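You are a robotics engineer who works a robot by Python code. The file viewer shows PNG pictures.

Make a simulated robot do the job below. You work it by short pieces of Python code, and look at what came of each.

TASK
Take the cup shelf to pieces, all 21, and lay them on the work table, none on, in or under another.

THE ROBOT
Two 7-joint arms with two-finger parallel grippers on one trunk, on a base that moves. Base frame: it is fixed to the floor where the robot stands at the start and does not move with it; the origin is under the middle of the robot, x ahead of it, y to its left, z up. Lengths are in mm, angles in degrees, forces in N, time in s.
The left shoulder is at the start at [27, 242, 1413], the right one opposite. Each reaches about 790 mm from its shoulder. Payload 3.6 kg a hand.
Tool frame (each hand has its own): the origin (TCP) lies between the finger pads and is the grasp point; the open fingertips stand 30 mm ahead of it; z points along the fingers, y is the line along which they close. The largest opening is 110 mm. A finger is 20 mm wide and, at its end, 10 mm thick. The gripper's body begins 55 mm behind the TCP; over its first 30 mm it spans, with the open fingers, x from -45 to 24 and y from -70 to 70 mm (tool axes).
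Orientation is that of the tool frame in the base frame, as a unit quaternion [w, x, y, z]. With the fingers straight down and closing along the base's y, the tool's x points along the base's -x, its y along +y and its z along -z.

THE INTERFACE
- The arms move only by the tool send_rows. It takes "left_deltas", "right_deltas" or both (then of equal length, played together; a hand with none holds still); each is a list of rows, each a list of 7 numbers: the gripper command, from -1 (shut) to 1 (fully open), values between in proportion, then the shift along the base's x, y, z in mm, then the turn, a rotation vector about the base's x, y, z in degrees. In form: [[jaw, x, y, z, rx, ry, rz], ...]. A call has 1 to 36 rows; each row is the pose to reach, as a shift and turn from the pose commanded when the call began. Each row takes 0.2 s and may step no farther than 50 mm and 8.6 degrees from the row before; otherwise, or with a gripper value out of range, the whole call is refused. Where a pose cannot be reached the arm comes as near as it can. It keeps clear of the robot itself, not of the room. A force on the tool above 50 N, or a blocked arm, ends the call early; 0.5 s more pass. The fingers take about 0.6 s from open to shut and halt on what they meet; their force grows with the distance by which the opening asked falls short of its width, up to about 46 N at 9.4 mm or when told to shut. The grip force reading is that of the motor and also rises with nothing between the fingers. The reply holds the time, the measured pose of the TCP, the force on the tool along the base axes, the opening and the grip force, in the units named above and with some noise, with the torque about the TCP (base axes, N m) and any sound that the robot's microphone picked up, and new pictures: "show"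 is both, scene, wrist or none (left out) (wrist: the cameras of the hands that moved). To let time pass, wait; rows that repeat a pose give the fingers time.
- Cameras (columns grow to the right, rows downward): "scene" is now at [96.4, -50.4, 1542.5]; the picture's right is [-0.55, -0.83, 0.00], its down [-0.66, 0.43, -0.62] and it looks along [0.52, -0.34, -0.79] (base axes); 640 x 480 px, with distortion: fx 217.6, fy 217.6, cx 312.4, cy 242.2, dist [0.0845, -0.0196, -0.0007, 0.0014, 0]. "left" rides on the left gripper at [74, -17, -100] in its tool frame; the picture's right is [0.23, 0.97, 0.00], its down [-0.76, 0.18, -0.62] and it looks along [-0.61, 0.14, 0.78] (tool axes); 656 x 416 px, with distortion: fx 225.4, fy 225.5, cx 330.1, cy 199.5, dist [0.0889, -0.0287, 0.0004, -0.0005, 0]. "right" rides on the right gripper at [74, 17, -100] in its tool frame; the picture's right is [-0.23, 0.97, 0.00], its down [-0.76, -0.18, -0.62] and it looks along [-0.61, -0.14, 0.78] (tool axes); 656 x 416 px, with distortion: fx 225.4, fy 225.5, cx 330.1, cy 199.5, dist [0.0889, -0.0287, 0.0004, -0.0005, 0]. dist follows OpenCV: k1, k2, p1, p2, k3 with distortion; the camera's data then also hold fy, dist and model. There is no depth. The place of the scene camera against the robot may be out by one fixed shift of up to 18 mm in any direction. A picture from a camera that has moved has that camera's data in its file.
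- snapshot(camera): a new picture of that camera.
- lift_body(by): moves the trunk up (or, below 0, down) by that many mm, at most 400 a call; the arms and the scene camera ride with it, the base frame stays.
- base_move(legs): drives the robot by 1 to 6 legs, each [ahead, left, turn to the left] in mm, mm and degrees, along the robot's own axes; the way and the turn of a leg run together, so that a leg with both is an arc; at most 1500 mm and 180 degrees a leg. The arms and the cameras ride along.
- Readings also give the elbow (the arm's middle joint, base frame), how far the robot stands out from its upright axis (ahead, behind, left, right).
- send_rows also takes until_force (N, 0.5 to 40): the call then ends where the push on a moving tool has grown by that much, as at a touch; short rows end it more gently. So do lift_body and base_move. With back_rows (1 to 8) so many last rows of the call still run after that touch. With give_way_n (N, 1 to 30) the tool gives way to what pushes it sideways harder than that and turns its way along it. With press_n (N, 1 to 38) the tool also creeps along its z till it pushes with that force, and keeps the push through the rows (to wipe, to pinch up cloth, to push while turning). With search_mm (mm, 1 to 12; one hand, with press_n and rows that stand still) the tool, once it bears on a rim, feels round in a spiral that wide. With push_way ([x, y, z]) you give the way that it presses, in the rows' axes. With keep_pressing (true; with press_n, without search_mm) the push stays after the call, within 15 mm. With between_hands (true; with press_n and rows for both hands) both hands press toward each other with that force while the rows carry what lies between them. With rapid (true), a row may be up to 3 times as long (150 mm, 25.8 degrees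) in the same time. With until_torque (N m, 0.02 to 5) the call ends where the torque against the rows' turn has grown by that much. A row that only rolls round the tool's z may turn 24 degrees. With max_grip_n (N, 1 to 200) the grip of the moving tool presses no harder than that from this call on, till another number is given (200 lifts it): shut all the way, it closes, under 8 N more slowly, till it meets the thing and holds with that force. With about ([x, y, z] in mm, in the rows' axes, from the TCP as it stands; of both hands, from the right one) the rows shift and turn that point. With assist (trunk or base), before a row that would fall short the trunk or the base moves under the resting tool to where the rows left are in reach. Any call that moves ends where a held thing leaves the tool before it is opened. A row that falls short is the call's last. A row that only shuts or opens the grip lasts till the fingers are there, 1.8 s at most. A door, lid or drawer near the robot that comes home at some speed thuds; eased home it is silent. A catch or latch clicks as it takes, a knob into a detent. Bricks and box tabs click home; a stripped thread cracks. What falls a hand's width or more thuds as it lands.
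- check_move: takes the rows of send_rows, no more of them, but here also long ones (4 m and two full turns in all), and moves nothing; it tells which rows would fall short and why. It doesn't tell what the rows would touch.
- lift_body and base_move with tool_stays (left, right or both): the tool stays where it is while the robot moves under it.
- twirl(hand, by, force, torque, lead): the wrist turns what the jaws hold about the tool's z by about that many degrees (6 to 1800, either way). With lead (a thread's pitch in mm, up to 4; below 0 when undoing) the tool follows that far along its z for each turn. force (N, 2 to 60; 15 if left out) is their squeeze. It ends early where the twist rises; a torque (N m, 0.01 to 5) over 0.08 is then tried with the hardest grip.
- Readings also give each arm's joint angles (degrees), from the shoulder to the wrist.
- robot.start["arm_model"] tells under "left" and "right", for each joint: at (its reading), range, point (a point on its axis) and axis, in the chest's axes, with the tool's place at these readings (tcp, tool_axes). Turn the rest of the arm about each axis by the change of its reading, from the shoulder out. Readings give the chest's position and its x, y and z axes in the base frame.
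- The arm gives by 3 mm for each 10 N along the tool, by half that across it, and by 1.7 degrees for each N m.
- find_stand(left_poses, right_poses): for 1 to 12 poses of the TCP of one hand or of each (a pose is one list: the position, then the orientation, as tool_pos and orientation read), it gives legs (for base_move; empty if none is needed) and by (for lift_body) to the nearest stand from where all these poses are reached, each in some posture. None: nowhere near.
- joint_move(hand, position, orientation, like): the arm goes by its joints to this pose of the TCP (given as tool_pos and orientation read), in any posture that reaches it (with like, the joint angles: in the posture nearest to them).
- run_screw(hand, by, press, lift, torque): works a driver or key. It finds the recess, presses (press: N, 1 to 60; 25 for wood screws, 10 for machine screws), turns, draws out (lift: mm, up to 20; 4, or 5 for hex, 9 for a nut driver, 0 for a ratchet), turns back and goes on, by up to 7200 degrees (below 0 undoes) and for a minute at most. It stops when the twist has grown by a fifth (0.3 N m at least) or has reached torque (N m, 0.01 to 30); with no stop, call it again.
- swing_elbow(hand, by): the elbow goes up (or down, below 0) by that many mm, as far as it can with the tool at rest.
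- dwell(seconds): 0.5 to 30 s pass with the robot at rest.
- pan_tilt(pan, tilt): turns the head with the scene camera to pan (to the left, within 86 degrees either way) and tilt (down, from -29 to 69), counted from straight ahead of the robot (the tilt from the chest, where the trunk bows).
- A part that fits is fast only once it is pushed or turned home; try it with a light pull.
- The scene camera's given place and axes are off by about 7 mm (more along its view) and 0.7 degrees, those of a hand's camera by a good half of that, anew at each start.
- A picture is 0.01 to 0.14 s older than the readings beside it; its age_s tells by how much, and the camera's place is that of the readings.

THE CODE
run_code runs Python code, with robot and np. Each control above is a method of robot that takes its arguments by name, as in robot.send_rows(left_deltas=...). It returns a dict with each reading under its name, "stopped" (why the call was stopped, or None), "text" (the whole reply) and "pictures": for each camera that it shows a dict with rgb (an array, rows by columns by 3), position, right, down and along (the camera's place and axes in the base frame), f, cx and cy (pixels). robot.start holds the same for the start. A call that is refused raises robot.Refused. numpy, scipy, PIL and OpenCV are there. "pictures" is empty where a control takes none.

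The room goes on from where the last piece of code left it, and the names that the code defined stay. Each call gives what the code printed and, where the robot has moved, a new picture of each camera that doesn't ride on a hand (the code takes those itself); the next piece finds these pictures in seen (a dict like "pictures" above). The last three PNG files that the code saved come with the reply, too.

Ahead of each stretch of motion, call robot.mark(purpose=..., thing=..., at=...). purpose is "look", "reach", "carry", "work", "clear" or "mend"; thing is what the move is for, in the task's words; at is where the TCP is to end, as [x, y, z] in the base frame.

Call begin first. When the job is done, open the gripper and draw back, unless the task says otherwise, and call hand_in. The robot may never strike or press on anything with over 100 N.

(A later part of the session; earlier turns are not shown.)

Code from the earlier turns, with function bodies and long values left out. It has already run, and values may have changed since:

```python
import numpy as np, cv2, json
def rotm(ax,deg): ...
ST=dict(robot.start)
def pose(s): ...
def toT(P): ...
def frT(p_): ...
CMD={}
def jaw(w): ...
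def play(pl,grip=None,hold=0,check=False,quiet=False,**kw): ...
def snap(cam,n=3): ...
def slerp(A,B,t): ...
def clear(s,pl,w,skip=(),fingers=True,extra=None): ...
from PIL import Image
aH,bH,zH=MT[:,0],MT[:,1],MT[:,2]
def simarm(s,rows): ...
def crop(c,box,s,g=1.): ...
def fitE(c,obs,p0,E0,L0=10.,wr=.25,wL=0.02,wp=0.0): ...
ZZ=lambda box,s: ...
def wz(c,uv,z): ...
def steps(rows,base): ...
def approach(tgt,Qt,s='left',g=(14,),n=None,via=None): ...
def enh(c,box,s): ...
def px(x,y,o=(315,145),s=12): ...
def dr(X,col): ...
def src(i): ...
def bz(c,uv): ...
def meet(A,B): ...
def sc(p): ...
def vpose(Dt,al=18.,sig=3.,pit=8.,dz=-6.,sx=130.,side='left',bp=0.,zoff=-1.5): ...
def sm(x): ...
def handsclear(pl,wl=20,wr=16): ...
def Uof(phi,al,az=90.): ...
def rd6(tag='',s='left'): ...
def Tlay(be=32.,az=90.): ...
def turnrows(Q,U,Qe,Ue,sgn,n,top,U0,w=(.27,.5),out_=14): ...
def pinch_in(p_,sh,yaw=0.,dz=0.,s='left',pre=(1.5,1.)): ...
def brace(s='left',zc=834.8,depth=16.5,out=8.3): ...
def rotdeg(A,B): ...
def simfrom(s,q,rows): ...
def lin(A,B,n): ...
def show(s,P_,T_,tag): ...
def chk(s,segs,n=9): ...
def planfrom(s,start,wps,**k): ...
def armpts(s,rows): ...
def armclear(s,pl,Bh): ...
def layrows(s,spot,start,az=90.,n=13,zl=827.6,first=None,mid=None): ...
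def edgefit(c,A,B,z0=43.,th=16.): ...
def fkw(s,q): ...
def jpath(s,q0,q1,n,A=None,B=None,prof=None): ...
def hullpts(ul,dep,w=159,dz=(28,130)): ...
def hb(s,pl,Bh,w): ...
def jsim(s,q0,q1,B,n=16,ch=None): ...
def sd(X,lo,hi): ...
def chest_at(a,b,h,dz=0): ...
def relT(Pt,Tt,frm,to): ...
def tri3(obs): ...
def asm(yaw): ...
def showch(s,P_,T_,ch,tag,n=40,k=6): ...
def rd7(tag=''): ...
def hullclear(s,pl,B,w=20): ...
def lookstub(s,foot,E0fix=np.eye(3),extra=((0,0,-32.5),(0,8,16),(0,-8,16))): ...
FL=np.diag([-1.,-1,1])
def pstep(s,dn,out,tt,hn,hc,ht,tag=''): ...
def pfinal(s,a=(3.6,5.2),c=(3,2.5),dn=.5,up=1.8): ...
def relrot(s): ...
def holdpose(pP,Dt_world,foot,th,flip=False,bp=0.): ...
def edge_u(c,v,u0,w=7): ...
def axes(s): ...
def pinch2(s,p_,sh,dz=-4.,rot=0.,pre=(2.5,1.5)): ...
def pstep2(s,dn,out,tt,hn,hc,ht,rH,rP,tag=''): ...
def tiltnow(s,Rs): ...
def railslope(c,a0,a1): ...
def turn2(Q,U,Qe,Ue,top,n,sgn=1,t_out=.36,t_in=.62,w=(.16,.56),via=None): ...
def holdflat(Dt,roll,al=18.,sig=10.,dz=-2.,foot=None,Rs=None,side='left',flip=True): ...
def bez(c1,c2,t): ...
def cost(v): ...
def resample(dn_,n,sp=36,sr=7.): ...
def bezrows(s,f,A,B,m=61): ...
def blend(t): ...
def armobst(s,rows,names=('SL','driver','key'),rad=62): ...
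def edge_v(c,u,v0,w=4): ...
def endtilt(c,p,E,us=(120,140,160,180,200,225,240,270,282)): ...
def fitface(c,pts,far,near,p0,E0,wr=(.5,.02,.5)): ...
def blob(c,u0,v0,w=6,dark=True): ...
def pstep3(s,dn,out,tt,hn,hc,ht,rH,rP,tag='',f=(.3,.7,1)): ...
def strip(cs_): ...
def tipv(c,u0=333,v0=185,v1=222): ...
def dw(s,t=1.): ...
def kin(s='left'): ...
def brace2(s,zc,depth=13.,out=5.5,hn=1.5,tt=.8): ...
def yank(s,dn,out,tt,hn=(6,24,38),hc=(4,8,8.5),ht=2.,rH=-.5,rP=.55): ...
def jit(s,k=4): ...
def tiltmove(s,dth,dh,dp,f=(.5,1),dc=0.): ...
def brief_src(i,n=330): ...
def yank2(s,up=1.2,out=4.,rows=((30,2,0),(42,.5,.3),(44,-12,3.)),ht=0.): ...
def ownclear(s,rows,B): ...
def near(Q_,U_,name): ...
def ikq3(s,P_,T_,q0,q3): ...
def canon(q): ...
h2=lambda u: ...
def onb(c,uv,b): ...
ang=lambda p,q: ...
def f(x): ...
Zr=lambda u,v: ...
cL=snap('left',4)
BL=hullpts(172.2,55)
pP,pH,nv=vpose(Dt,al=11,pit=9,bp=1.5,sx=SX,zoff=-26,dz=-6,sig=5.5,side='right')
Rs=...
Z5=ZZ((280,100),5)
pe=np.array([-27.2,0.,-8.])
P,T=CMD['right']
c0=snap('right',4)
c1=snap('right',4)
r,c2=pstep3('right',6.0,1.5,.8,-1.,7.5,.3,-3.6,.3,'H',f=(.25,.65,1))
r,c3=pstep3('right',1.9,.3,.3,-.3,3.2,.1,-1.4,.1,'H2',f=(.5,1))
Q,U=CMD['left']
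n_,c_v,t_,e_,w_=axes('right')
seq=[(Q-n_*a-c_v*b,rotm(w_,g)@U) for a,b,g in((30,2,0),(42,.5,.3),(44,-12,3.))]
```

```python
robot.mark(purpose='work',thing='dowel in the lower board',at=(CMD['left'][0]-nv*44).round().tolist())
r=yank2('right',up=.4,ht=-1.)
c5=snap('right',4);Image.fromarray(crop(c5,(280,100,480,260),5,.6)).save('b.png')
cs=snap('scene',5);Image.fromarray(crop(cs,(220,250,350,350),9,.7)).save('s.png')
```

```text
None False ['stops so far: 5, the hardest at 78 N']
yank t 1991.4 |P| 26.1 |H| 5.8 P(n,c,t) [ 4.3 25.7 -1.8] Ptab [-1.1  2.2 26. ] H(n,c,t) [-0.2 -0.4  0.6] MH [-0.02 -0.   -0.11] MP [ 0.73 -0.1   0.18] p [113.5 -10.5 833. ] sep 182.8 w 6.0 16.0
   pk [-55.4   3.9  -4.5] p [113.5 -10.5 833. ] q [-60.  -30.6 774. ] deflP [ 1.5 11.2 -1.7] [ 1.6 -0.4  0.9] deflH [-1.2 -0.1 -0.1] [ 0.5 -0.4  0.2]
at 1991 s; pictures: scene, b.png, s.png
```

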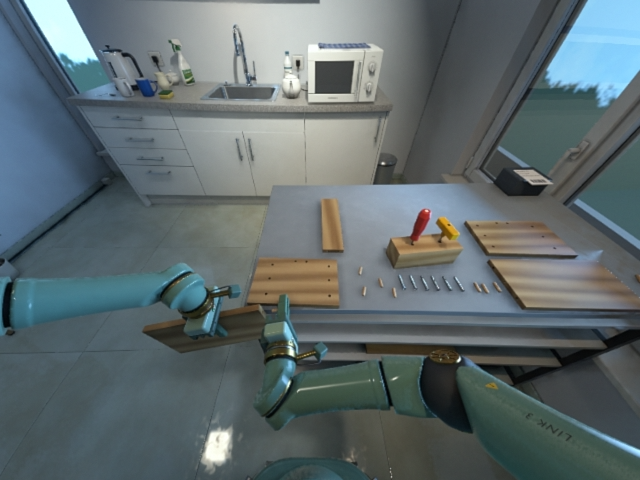

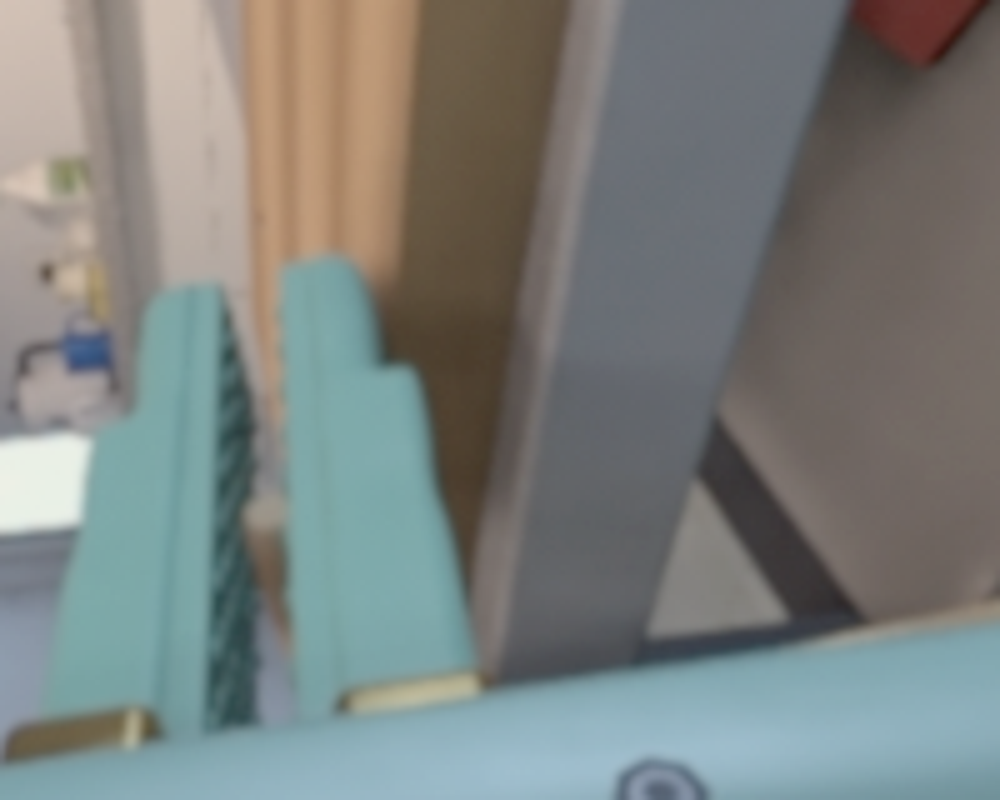

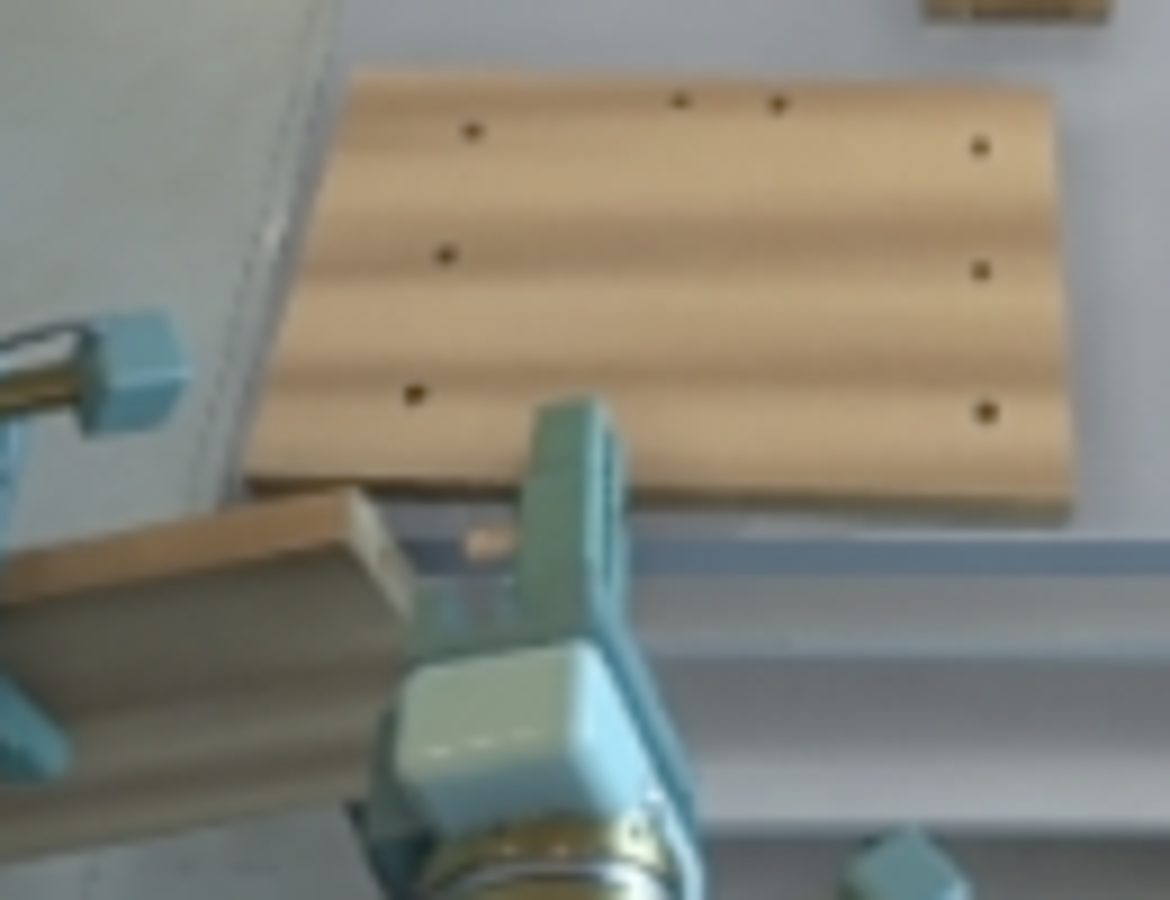

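```python
cL2=snap('left',4);Image.fromarray(np.hstack([crop(c,(280,0,520,260),3,.7) for c in(cL,cL2)])).save('a.png')
cs_=snap('scene',5);Z9=ZZ((220,250),9);print('SL',[(wz(cs_,Z9(*u),817)+[6.5,6,0]).round(1).tolist() for u in((246,478),(357,68),(1053,92),(1074,500))])
print(ST['left_joint angles'],ST['right_joint angles'])
P,T=CMD['right'];Q,U=CMD['left'];Pm,Tm=pose('right')
Dt2=[102,-15,846];pP,pH,nv=vpose(Dt2,al=11,pit=9,bp=1.5,sx=172.,zoff=-26.5,dz=-6,sig=5.5,side='right');Pp=pP[0]+nv*17
for sg in(1,-1):
    pL=turn2(Q,U,pH[0]-nv*14-bH*3,pH[1],frT([-205,-45,795]),34,sg,t_out=.33,t_in=.66,w=(.19,.55))
    s_=simarm('left',pL);print(sg,[q.round().astype(int).tolist() for q,e,el in s_[10::11]],s_[-1][0].round(),max(e for q,e,el in s_),clear('left',pL,16,extra=BL),[toT(p+t_@np.array([-172,0,0])).round().tolist() for p,t_ in pL[10:24:4]])
```

```text
SL [[10.9, 10.9, 817.0], [15.2, 171.8, 817.0], [264.9, 162.5, 817.0], [259.1, 4.6, 817.0]]
[74.1, 48.2, -107.0, 95.3, -120.7, 60.4, -50.0] [45.9, -1.1, -104.0, 76.2, -10.1, -104.8, 40.6]
1 [[77, 66, -109, 92, -106, 58, -103], [97, 61, -146, 104, -145, 27, -171], [98, 42, -146, 107, -142, 29, -171]] [  98.   42. -146.  106. -142.   29. -171.] 72.49447197443075 {'table': (12, 33), 'SLflat': (19, 33), 'shelves': (21, 33)} [[-363.0, 18.0, 768.0], [-254.0, 120.0, 785.0], [-99.0, 89.0, 814.0], [-39.0, -9.0, 827.0]]
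-1 [[74, 66, -105, 92, -107, 60, -50], [66, 67, -94, 91, -109, 63, 86], [66, 54, -94, 97, -123, 66, 123]] [  66.   53.  -94.   97. -123.   66.  123.] 0.00395662583633325 {'table': (12, 33), 'SLflat': (19, 33), 'shelves': (21, 33)} [[-349.0, -136.0, 772.0], [-224.0, -216.0, 793.0], [-76.0, -156.0, 820.0], [-35.0, -49.0, 828.0]]
at 1991 s; pictures: a.png
```

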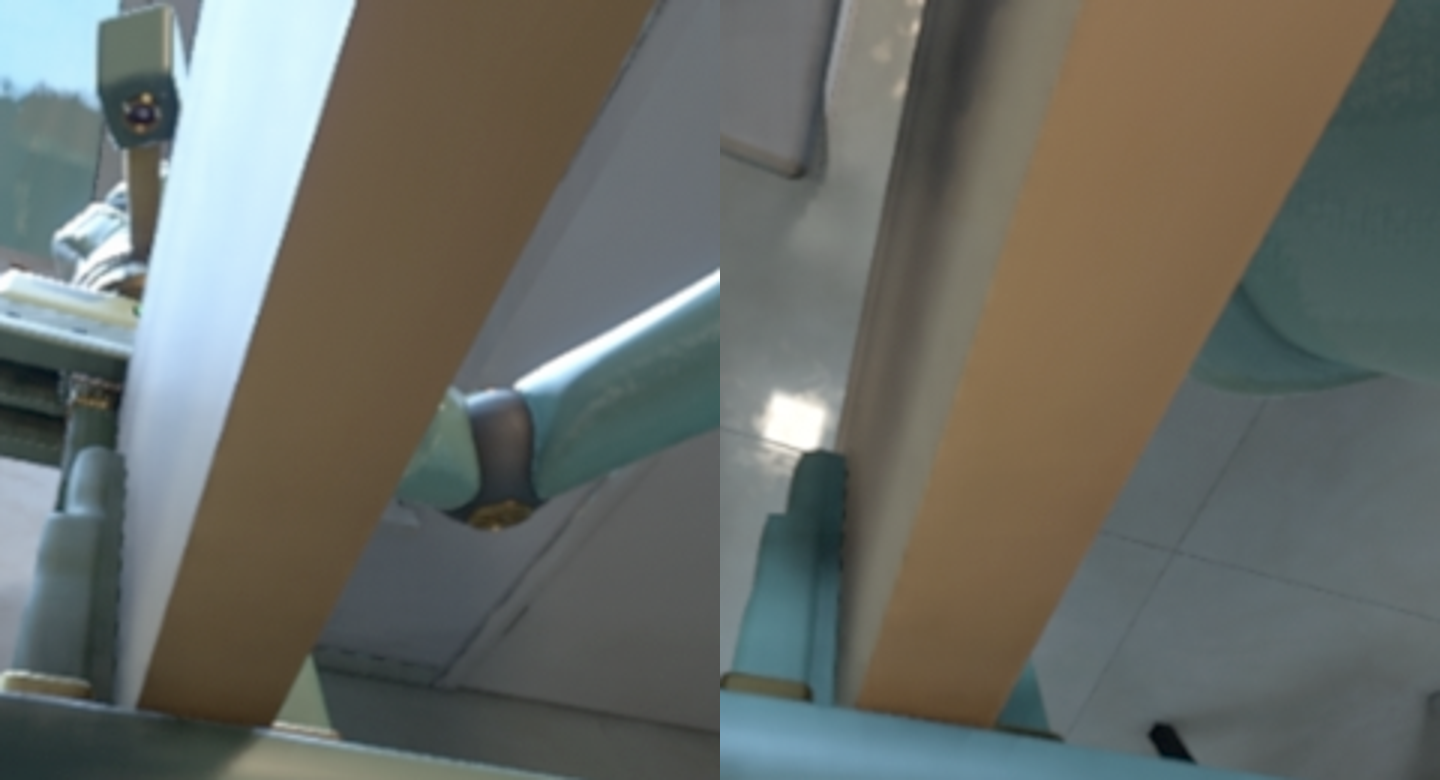

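```python
Rs=rotm([0,1,0],.9);FOOT2=np.array([-171.7,0,-23.5]);Uh=pH[1]@Rs.T;Qh=frT(Dt2)-Uh@FOOT2
un=[(P+(Pm-P)*.5,T),(Pm+zH*2,T)]
lay,gl=layrows('right',(377,142),un[-1],az=92,n=17,zl=827.2,first=Pm+zH*24+bH*8+aH*18,mid=frT([335,118,872]))
back=planfrom('right',lay[-1],[(frT([335,95,878]),slerp(lay[-1][1],pP[1],.15)),(Pp+nv*45-bH*4+zH*10,slerp(lay[-1][1],pP[1],.9)),(Pp,pP[1])],n=17)
pr=un+lay+back;gR=[-1]*2+gl+[jaw(20)]*17
pL=turn2(Q,U,Qh-nv*14-bH*3,Uh,frT([-150,-45,790]),33,-1,t_out=.3,t_in=.68,w=(.17,.58));pL+=planfrom('left',pL[-1],[(Qh,Uh)],n=4)
pL+=[pL[-1]]*(len(pr)-len(pL));pl={'left':pL,'right':pr};t=play(pl,check=True);h=hullclear('right',pl,BL,20)
cl_=[min([v[0] for v in clear('left',[x],16,extra=BL).values()]+[40]) for x in pL];cr_=clear('right',pr[3:],14);ac=armclear('right',pl,BL)
dtip=[round(toT(p-t_[:,0]*33-t_[:,2]*7)[2]) for p,t_ in pr[:19]]
print(len(pr),steps(pr,(P,T)),steps(pL,(Q,U)),t,'\n',h,'\n',cl_,cr_,min(ac),min(ownclear('left',pL,BL)),dtip,[toT(p)[:2].round().tolist() for p,_ in pr[8:19:2]])
for q,e,el in simarm('right',pr)[5::8]: print(q.round(),np.round(e,1),el.round())
if 'short' not in t and min(h[:-4])>=15 and min(cl_)>=7 and min(ac)>20 and min(v[0] for k_,v in cr_.items() if k_!='table')>=5:
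    k=25;robot.mark(purpose='carry',thing='dowel',at=frT([377,142,827]).round().tolist())
    r=play({'left':pL[:k],'right':pr[:k]},grip={'right':gR[:k]},rapid=True,quiet=True);print(r['stopped'],'short' in r['text'],[l for l in r['text'].split('\n') if 'sound' in l]);cA=snap('right',3)
    Image.fromarray(crop(cA,(0,0,656,416),2,.8)).save('b.png')
    if not r['stopped'] and 'short' not in r['text']:
        robot.mark(purpose='reach',thing='dowel in the lower board',at=Pp.round().tolist())
        r=play({'left':pL[k:],'right':pr[k:]},grip={'right':gR[k:]},rapid=True,quiet=True);print(r['stopped'],'short' in r['text'],ST['right_joint angles'],ST['left_joint angles'])
    rd7();FOOT=FOOT2.copy()
    cR,pk,E0,Z7=lookstub('right',FOOT,Rs@FL,extra=((0,0,51),(0,0,102)))
    Image.fromarray(crop(cR,(280,100,560,260),5,.55)).save('c.png')
```

```text
42 (27, np.float64(6.2)) (14, np.float64(14.1)) every row is in reach 
 [36, 41, 45, 61, 85, 113, 145, 177, 211, 238, 271, 309, 352, 399, 443, 460, 435, 397, 365, 340, 323, 311, 305, 300, 293, 281, 261, 236, 208, 184, 162, 143, 129, 112, 92, 74, 64, 56, 48, 27, 13, 9] 
 [12, 15, 20, 23, 24, 24, 20, 20, 12, 20, 32, 40, 40, 40, 40, 40, 40, 40, 40, 40, 40, 40, 34, 24, 22, 22, 23, 24, 23, 19, 15, 13, 12, 11, 9, 8, 7, 7, 7, 7, 7, 7] {'table': (2, 19), 'dowel4': (7, 15), 'dowel2': (9, 15), 'SLflat': (10, 0), 'dowel3': (15, 19), 'screws': (23, 15), 'shelves': (24, 19), 'block': (30, 19)} 122 75 [822, 830, 833, 844, 849, 848, 847, 846, 845, 845, 845, 845, 846, 846, 839, 828, 820, 808, 803] [[225.0, 53.0], [267.0, 78.0], [309.0, 102.0], [347.0, 125.0], [375.0, 141.0], [377.0, 142.0]]
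[  55.   10. -105.   91.   -0. -103.   25.] 0.0 [ 452. -169. 1004.]
[  87.   28. -128.   98.   15.  -72.  -18.] 0.0 [ 552. -118. 1150.]
[  89.   24. -138.   86.   14.  -60.  -31.] 0.0 [ 538. -111. 1155.]
[  85.   29. -126.  105.   17.  -81.  -15.] 0.0 [ 556. -121. 1143.]
[  56.   15. -106.   99.    1. -106.   25.] 0.0 [ 478. -170. 1008.]
None False []
None False [42.5, 4.1, -95.8, 84.7, -14.6, -101.0, 30.5] [62.3, 51.6, -88.8, 96.8, -124.9, 69.3, 121.6]
 2001.8 R [-0.5  0.2 -0.1] [-0.01  0.02  0.  ] L [ 0.3  0.3 -5.1] [-0.03  0.13  0.02] pR [129.7  -7.8 850.7] pL [-60.2 -31.7 786. ] w 16.0 19.8
pk [-29.    1.4  -5.4]
(0, 0, 0) [474. 661.]
(10, 0, 0) [453. 585.]
(0, 0, 51) [1042.  515.]
(0, 0, 102) [1662.  359.]
at 2002 s; pictures: scene, b.png, a.png, c.png
```

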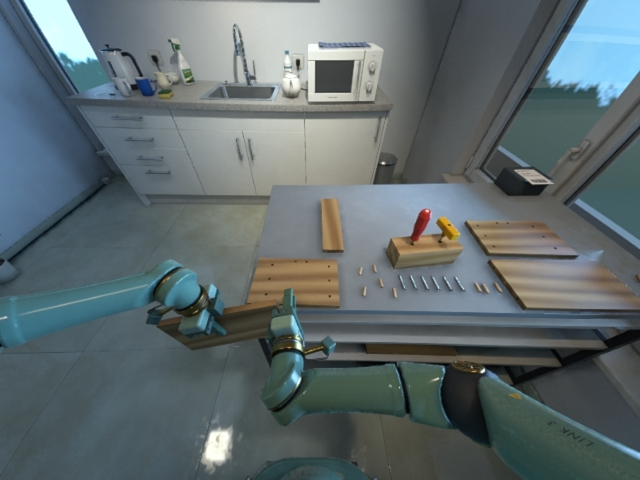

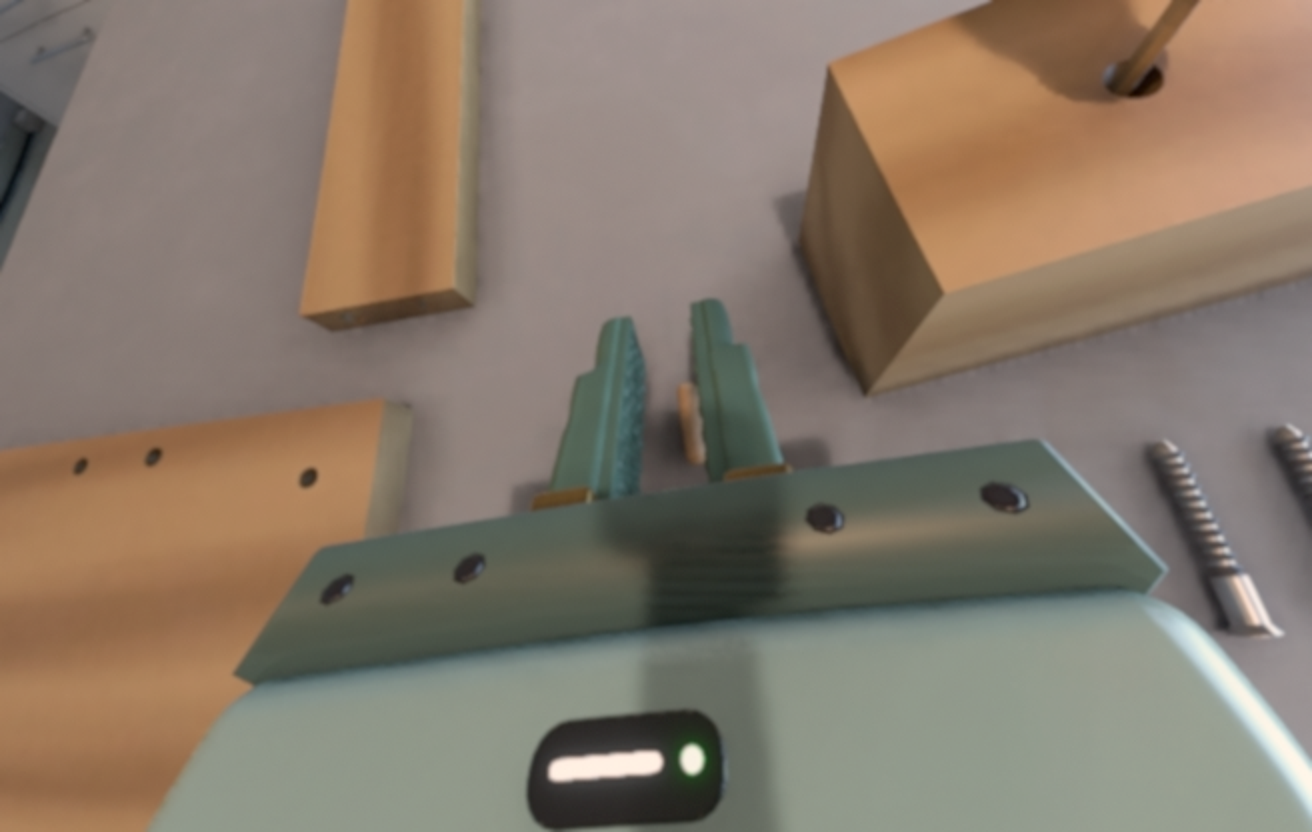

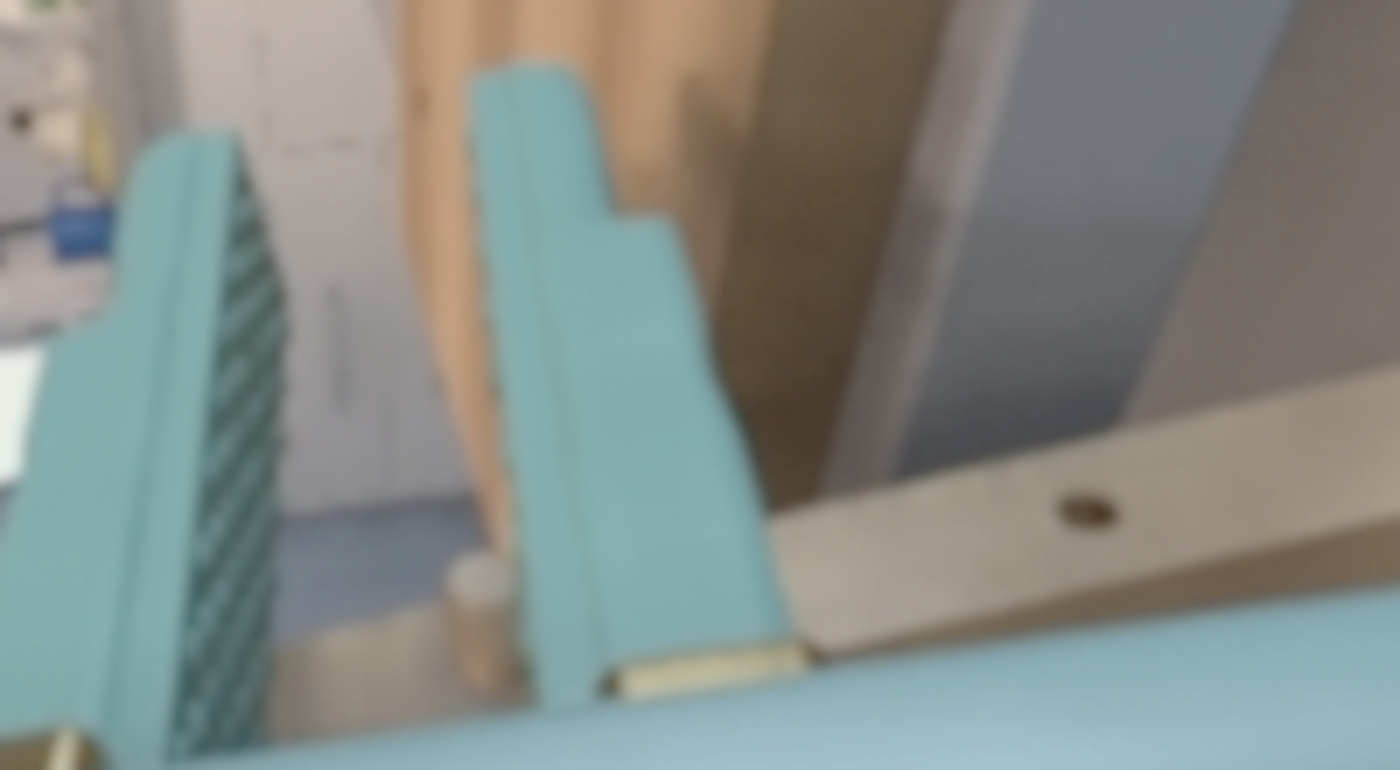

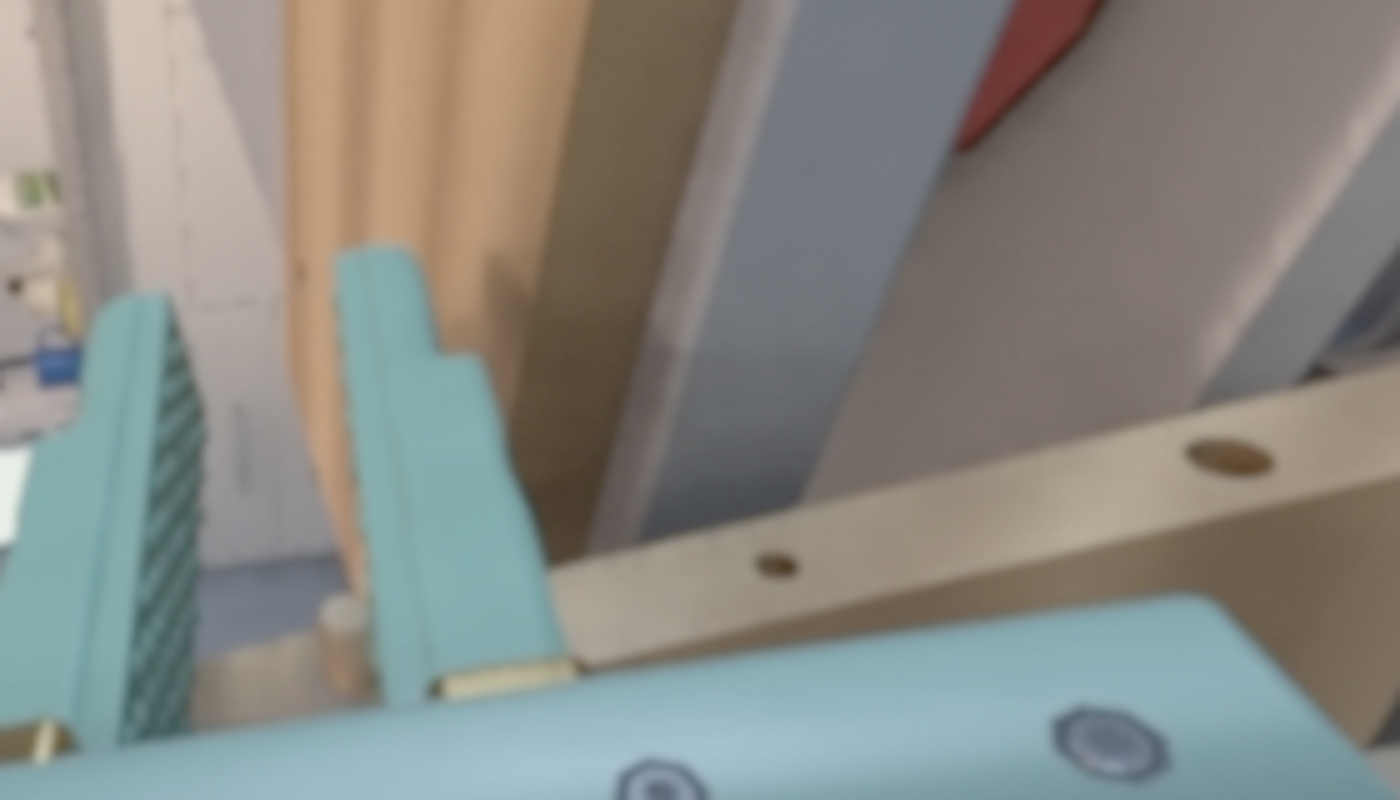

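```python
obs=[(('tip',0,0,0),Z7(479,578)),([0,0,0],Z7(497,662)),([0,0,51],Z7(1089,512)),([0,0,102],Z5(1230,458))]
p_,E_,L_=fitE(cR,obs,pk,E0,L0=10.3,wL=.3,wp=.15,wr=.3)
Pm,Tm=cR['tool'];Qm,Um=pose('left');print('foot',toT(Pm+Tm@p_).round(1),'in holder',(Um.T@(Pm+Tm@p_-Qm)).round(1),'kin foot',toT(Qm+Um@FOOT).round(1))
print('SL top edge',[wz(cR,Z5(*q),817).round(1).tolist() for q in[(592,0),(522,370)]],'SL bottom',[wz(cR,Z5(*q),801).round(1).tolist() for q in[(742,0),(588,552)]],'table edge',[wz(cR,Z5(*q),801).round(1).tolist() for q in[(797,0),(637,540)]])
tiltnow('right',Rs);kin('right');print(np.degrees(E_[1:,0]).round(1))
print('dowel',[wz(cA,h2(u),805).round(1) for u in((686,385),(697,460))])
```

```text
p [-25.9   3.9  -8.5] rot [ 0.2 -0.2  0.9] L 10.4 res [ 0.  -0.   0.2 -0.2 -0.4  0.4  0.1 -0.2]
foot [105.7 -19.3 843.4] in holder [-174.7   -3.4  -21.3] kin foot [102.  -16.1 844.8]
SL top edge [[173.5, 5.4, 817.0], [129.0, 5.5, 817.0]] SL bottom [[171.6, 6.0, 801.0], [92.0, 6.4, 801.0]] table edge [[174.6, -2.6, 801.0], [105.1, -4.2, 801.0]]
   tilt c 0.3 t -0.4
   pk [-29.    1.4  -5.4] p [129.7  -7.8 850.7] q [-60.2 -31.7 786. ] deflP [ 1.7 -0.1 -1.5] [-0.7  0.   0.2] deflH [-0.2 -1.6 -0.2] [-0.5 -0.3 -0.1]
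[ 0.7 -0.2]
dowel [array([381., 152., 805.]), array([381.4, 123.1, 805. ])]
at 2002 s; pictures: none, as the robot has not moved
```

```python
pe=np.array([-27.1,4.2,-6.6]);FOOT=np.array([-173.7,0,-21.3])
P,T=CMD['right'];robot.mark(purpose='reach',thing='dowel in the lower board',at=(P-nv*19).round().tolist())
r=pinch2('right',pe,bH*2.-zH*1.5,dz=-6.,rot=0.,pre=(2.4,1.7));tiltnow('right',Rs);kin('right');c0=snap('right',4)
if r and 5.4<ST['right_gripper_width']<6.8 and (np.array(ST['right_force'])@nv)>2.:
    robot.mark(purpose='work',thing='dowel in the lower board',at=(CMD['right'][0]-zH*9).round().tolist())
    r=brace2('right',833.8,depth=11.5,out=3.6,hn=.3,tt=.8)
c1=snap('right',4);Image.fromarray(np.hstack([crop(c,(305,170,355,245),9,.45) for c in(c0,c1,c3)])).save('a.png')
print(ST['left_joint angles'],ST['right_joint angles'])
```

```text
shut t 2003.5 |P| 4.8 |H| 8.1 P(n,c,t) [4.8 0.1 0.4] Ptab [4.6 0.9 1. ] H(n,c,t) [-4.9 -0.4  0. ] MH [ 0.01 -0.03 -0.05] MP [-0.01  0.02  0.07] p [113.5  -6.3 841. ] sep 183.1 w 6.3 16.0
   tilt c 0.6 t -0.4
   pk [-10.   -1.8  -6.3] p [113.5  -6.3 841. ] q [-60.6 -28.8 784.2] deflP [ 3.7 -0.6  1. ] [-0.6 -0.   0.3] deflH [-2.3 -1.7  0.8] [-0.4 -0.4 -0.3]
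None False gap 7.2
press t 2004.7 |P| 26.0 |H| 7.6 P(n,c,t) [ 6.4 24.6 -5.3] Ptab [ 1.6 -1.2 25.9] H(n,c,t) [-3.4 -0.7  1. ] MH [0.12 0.21 0.09] MP [ 0.6  -0.04  0.17] p [114.   -7.7 834.7] sep 183.0 w 6.2 16.0
   tilt c 0.9 t 0.2
   pk [-9.7 -0.7 -4.4] p [114.   -7.7 834.7] q [-60.  -29.4 777.3] deflP [ 2.9 11.8 -1.6] [ 1.3 -0.2  0.8] deflH [-1.2 -0.9  0. ] [-0.1 -0.  -0.1]
[61.3, 50.7, -88.6, 94.9, -125.0, 68.2, 121.6] [42.0, -0.2, -97.9, 76.1, -17.2, -99.5, 35.2]
at 2005 s; pictures: scene, a.png
```

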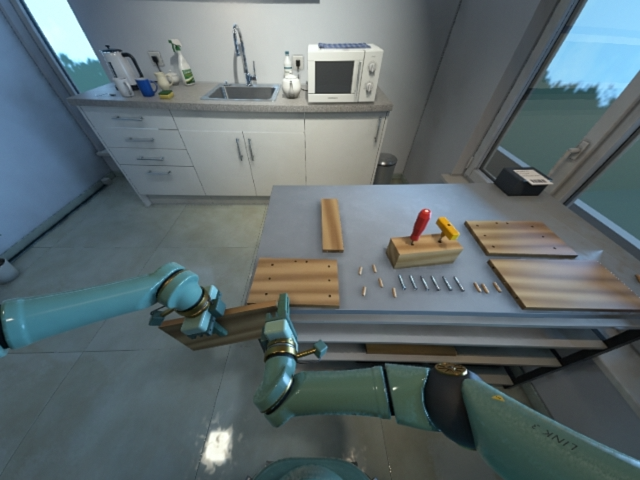

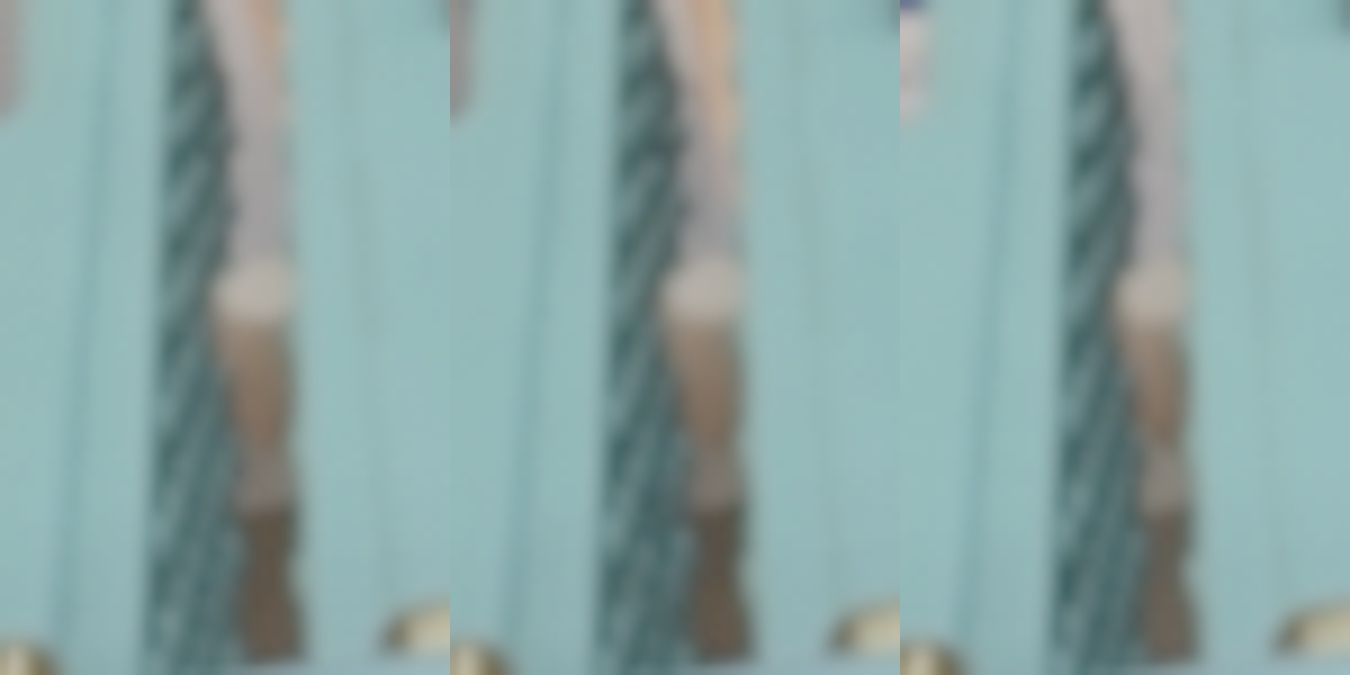

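```python
r,c2=pstep3('right',8.3,1.6,.8,-.8,9.,.3,-6.,.3,'H',f=(.25,.65,1));kin('right')
Image.fromarray(np.hstack([crop(c,(305,170,355,245),9,.45) for c in(c0,c1,c2)])).save('a.png');print(clear('left',[pose('left')],16,extra=BL))
```

```text
H t 2005.8 |P| 41.0 |H| 8.5 P(n,c,t) [10.7 39.4 -4.1] Ptab [ 2.6  2.4 40.9] H(n,c,t) [-6.   9.5  0.8] MH [-0.04  0.1  -1.43] MP [ 1.5  -0.01  0.12] p [114.5  -8.9 833.2] sep 183.1 w 5.7 15.9
   tilt c -2.2 t 0.0
   pk [-8.4 12.4 -3.5] chest [423.5, -1174.1, 1218.1] [62.2, 49.0, -90.1, 94.3, -128.4, 70.4, 123.1]
   pk [-8.4 12.4 -3.5] p [114.5  -8.9 833.2] q [-58.9 -29.5 772. ] deflP [ 3.1 18.4 -3.2] [ 3.6 -0.2  1.1] deflH [-1.9  2.8  0.4] [-0.1  0.  -3. ]
{'table': (7, 0), 'SLflat': (13, 0), 'shelves': (16, 0)}
at 2006 s; pictures: scene, a.png
```

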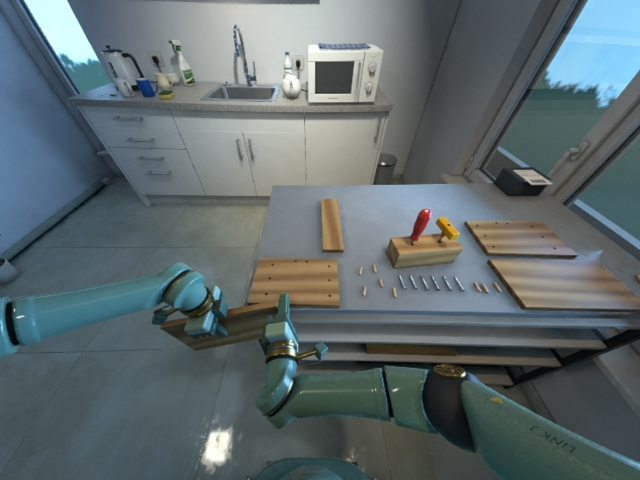

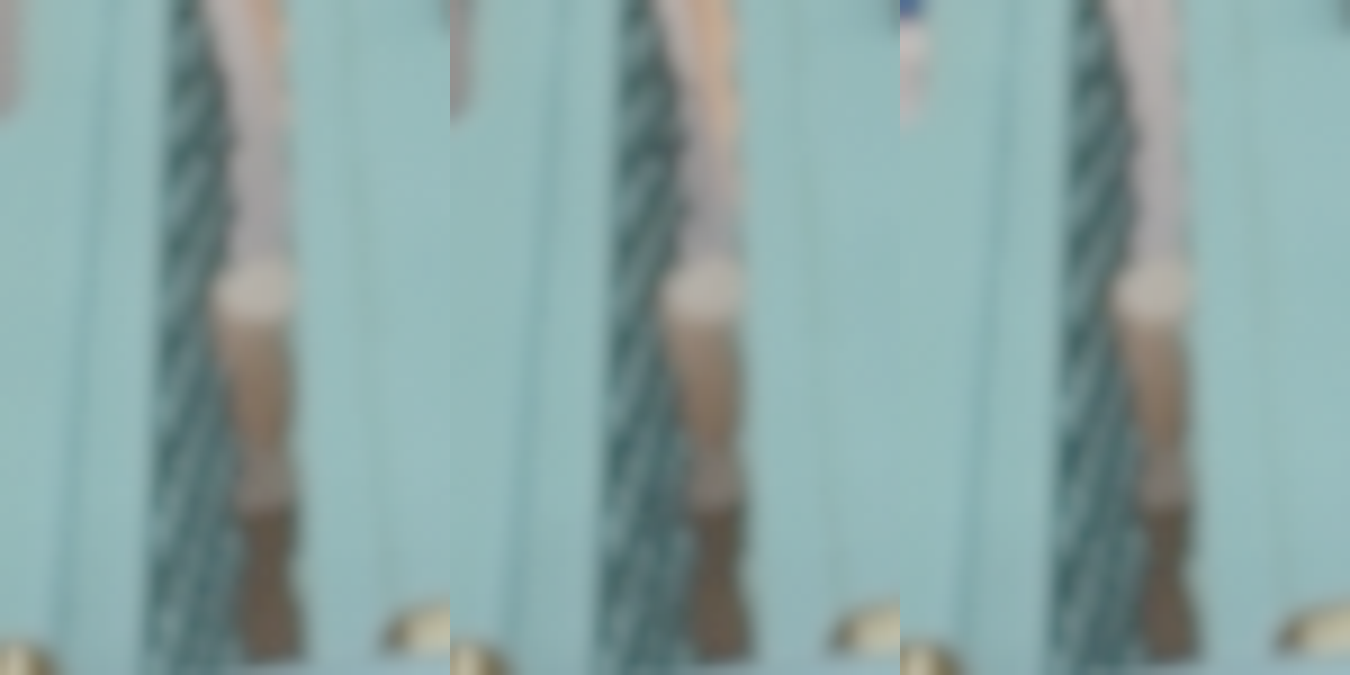

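```python
Rs=rotm([0,1,0],.9-4.2);FOOT=np.array([-172.3,0,-34.]);tiltnow('right',Rs);kin('right')
r,c3b=pstep3('right',3.0,.8,.3,0.,1.6,.1,-4.4,.1,'H2',f=(.45,1));kin('right')
Image.fromarray(np.hstack([crop(c,(305,170,355,245),9,.45) for c in(c1,c2,c3b)])).save('a.png')
Q,U=CMD['left'];n_,c_v,t_,e_,w_=axes('right')
seq=[(Q-n_*a-c_v*b,rotm(w_,g)@U) for a,b,g in((30,2,0),(42,.5,.3),(44,-12,3.))]
print(play({'left':seq},check=True),clear('left',seq,16,extra=BL@Rs.T))
```

```text
tilt c 2.0 t -0.2
   pk [-9.6 -0.3 -4.4] p [114.5  -8.9 833.2] q [-58.9 -29.5 772. ] deflP [ 3.1 18.4 -3.2] [ 3.6 -0.2  1.1] deflH [-1.9  2.8  0.4] [-0.1  0.  -3. ]
H2 t 2006.8 |P| 46.3 |H| 19.2 P(n,c,t) [12.7 44.3 -3.9] Ptab [ 3.4  3.4 46. ] H(n,c,t) [-13.2  18.1  -1.4] MH [ 0.06 -0.18 -3.19] MP [ 1.83 -0.    0.52] p [113.6  -8.4 831.5] sep 183.2 w 5.6 16.0
   tilt c 0.6 t -0.6
   pk [-8.9 -0.8 -7.1] chest [422.6, -1174.9, 1220.2] [63.2, 48.5, -90.9, 94.7, -130.4, 72.2, 123.8]
   pk [-8.9 -0.8 -7.1] p [113.6  -8.4 831.5] q [-60.8 -29.8 775.9] deflP [ 1.8 20.1 -2.5] [ 4.6 -0.2  1.6] deflH [-3.   8.5 -0.5] [ 0.5 -0.3 -5.6]
every row is in reach {'table': (12, 2), 'SLflat': (18, 2), 'shelves': (21, 2)}
at 2007 s; pictures: scene, a.png
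```

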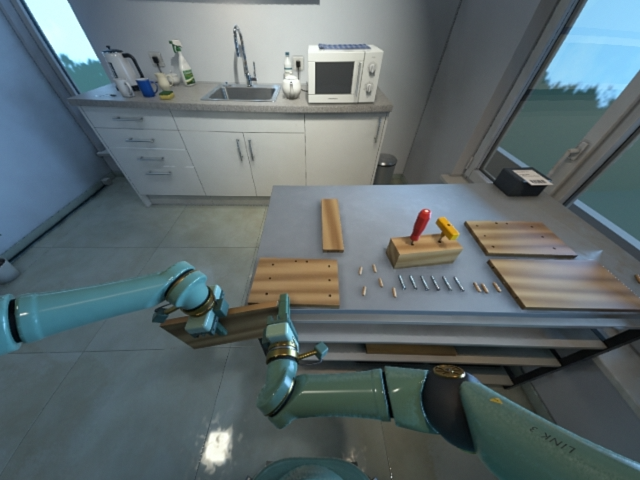

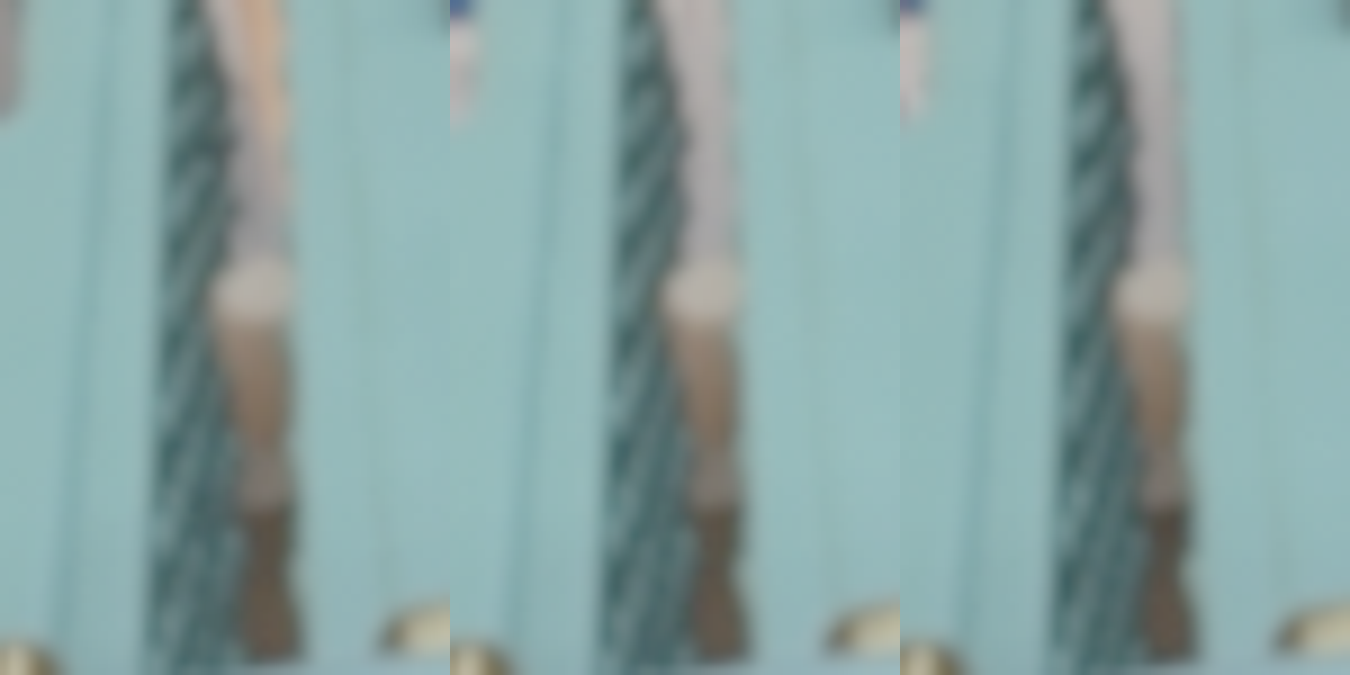

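```python
robot.mark(purpose='work',thing='dowel in the lower board',at=(CMD['left'][0]-nv*44).round().tolist())
r=yank2('right',up=1.6,out=3.6,rows=((30.5,2,0),(42.5,.5,.3),(44.5,-12,3.)),ht=-1.)
c5=snap('right',4);Image.fromarray(crop(c5,(280,100,480,260),5,.6)).save('b.png')
cs=snap('scene',5);Image.fromarray(crop(cs,(220,250,350,350),9,.7)).save('s.png')
cL3=snap('left',4);Image.fromarray(np.hstack([crop(c,(280,0,520,260),3,.7) for c in(cL2,cL3)])).save('a.png')
```

```text
None False ['stops so far: 5, the hardest at 78 N']
yank t 2007.8 |P| 27.2 |H| 5.8 P(n,c,t) [-0.3 27.1 -1.8] Ptab [-5.8  1.9 26.5] H(n,c,t) [-0.3 -0.5 -0.5] MH [0.04 0.02 0.19] MP [ 0.78 -0.    0.22] p [114.5  -8.1 833.2] sep 225.6 w 5.6 16.0
   pk [-50.4   6.4  -8.8] p [114.5  -8.1 833.2] q [-101.8  -34.7  772.1] deflP [ 0.  12.5 -1.1] [2.1 0.1 1.1] deflH [ 0.2  0.8 -1.1] [-0.5 -0.4  0.3]
at 2008 s; pictures: scene, b.png, s.png, a.png
```

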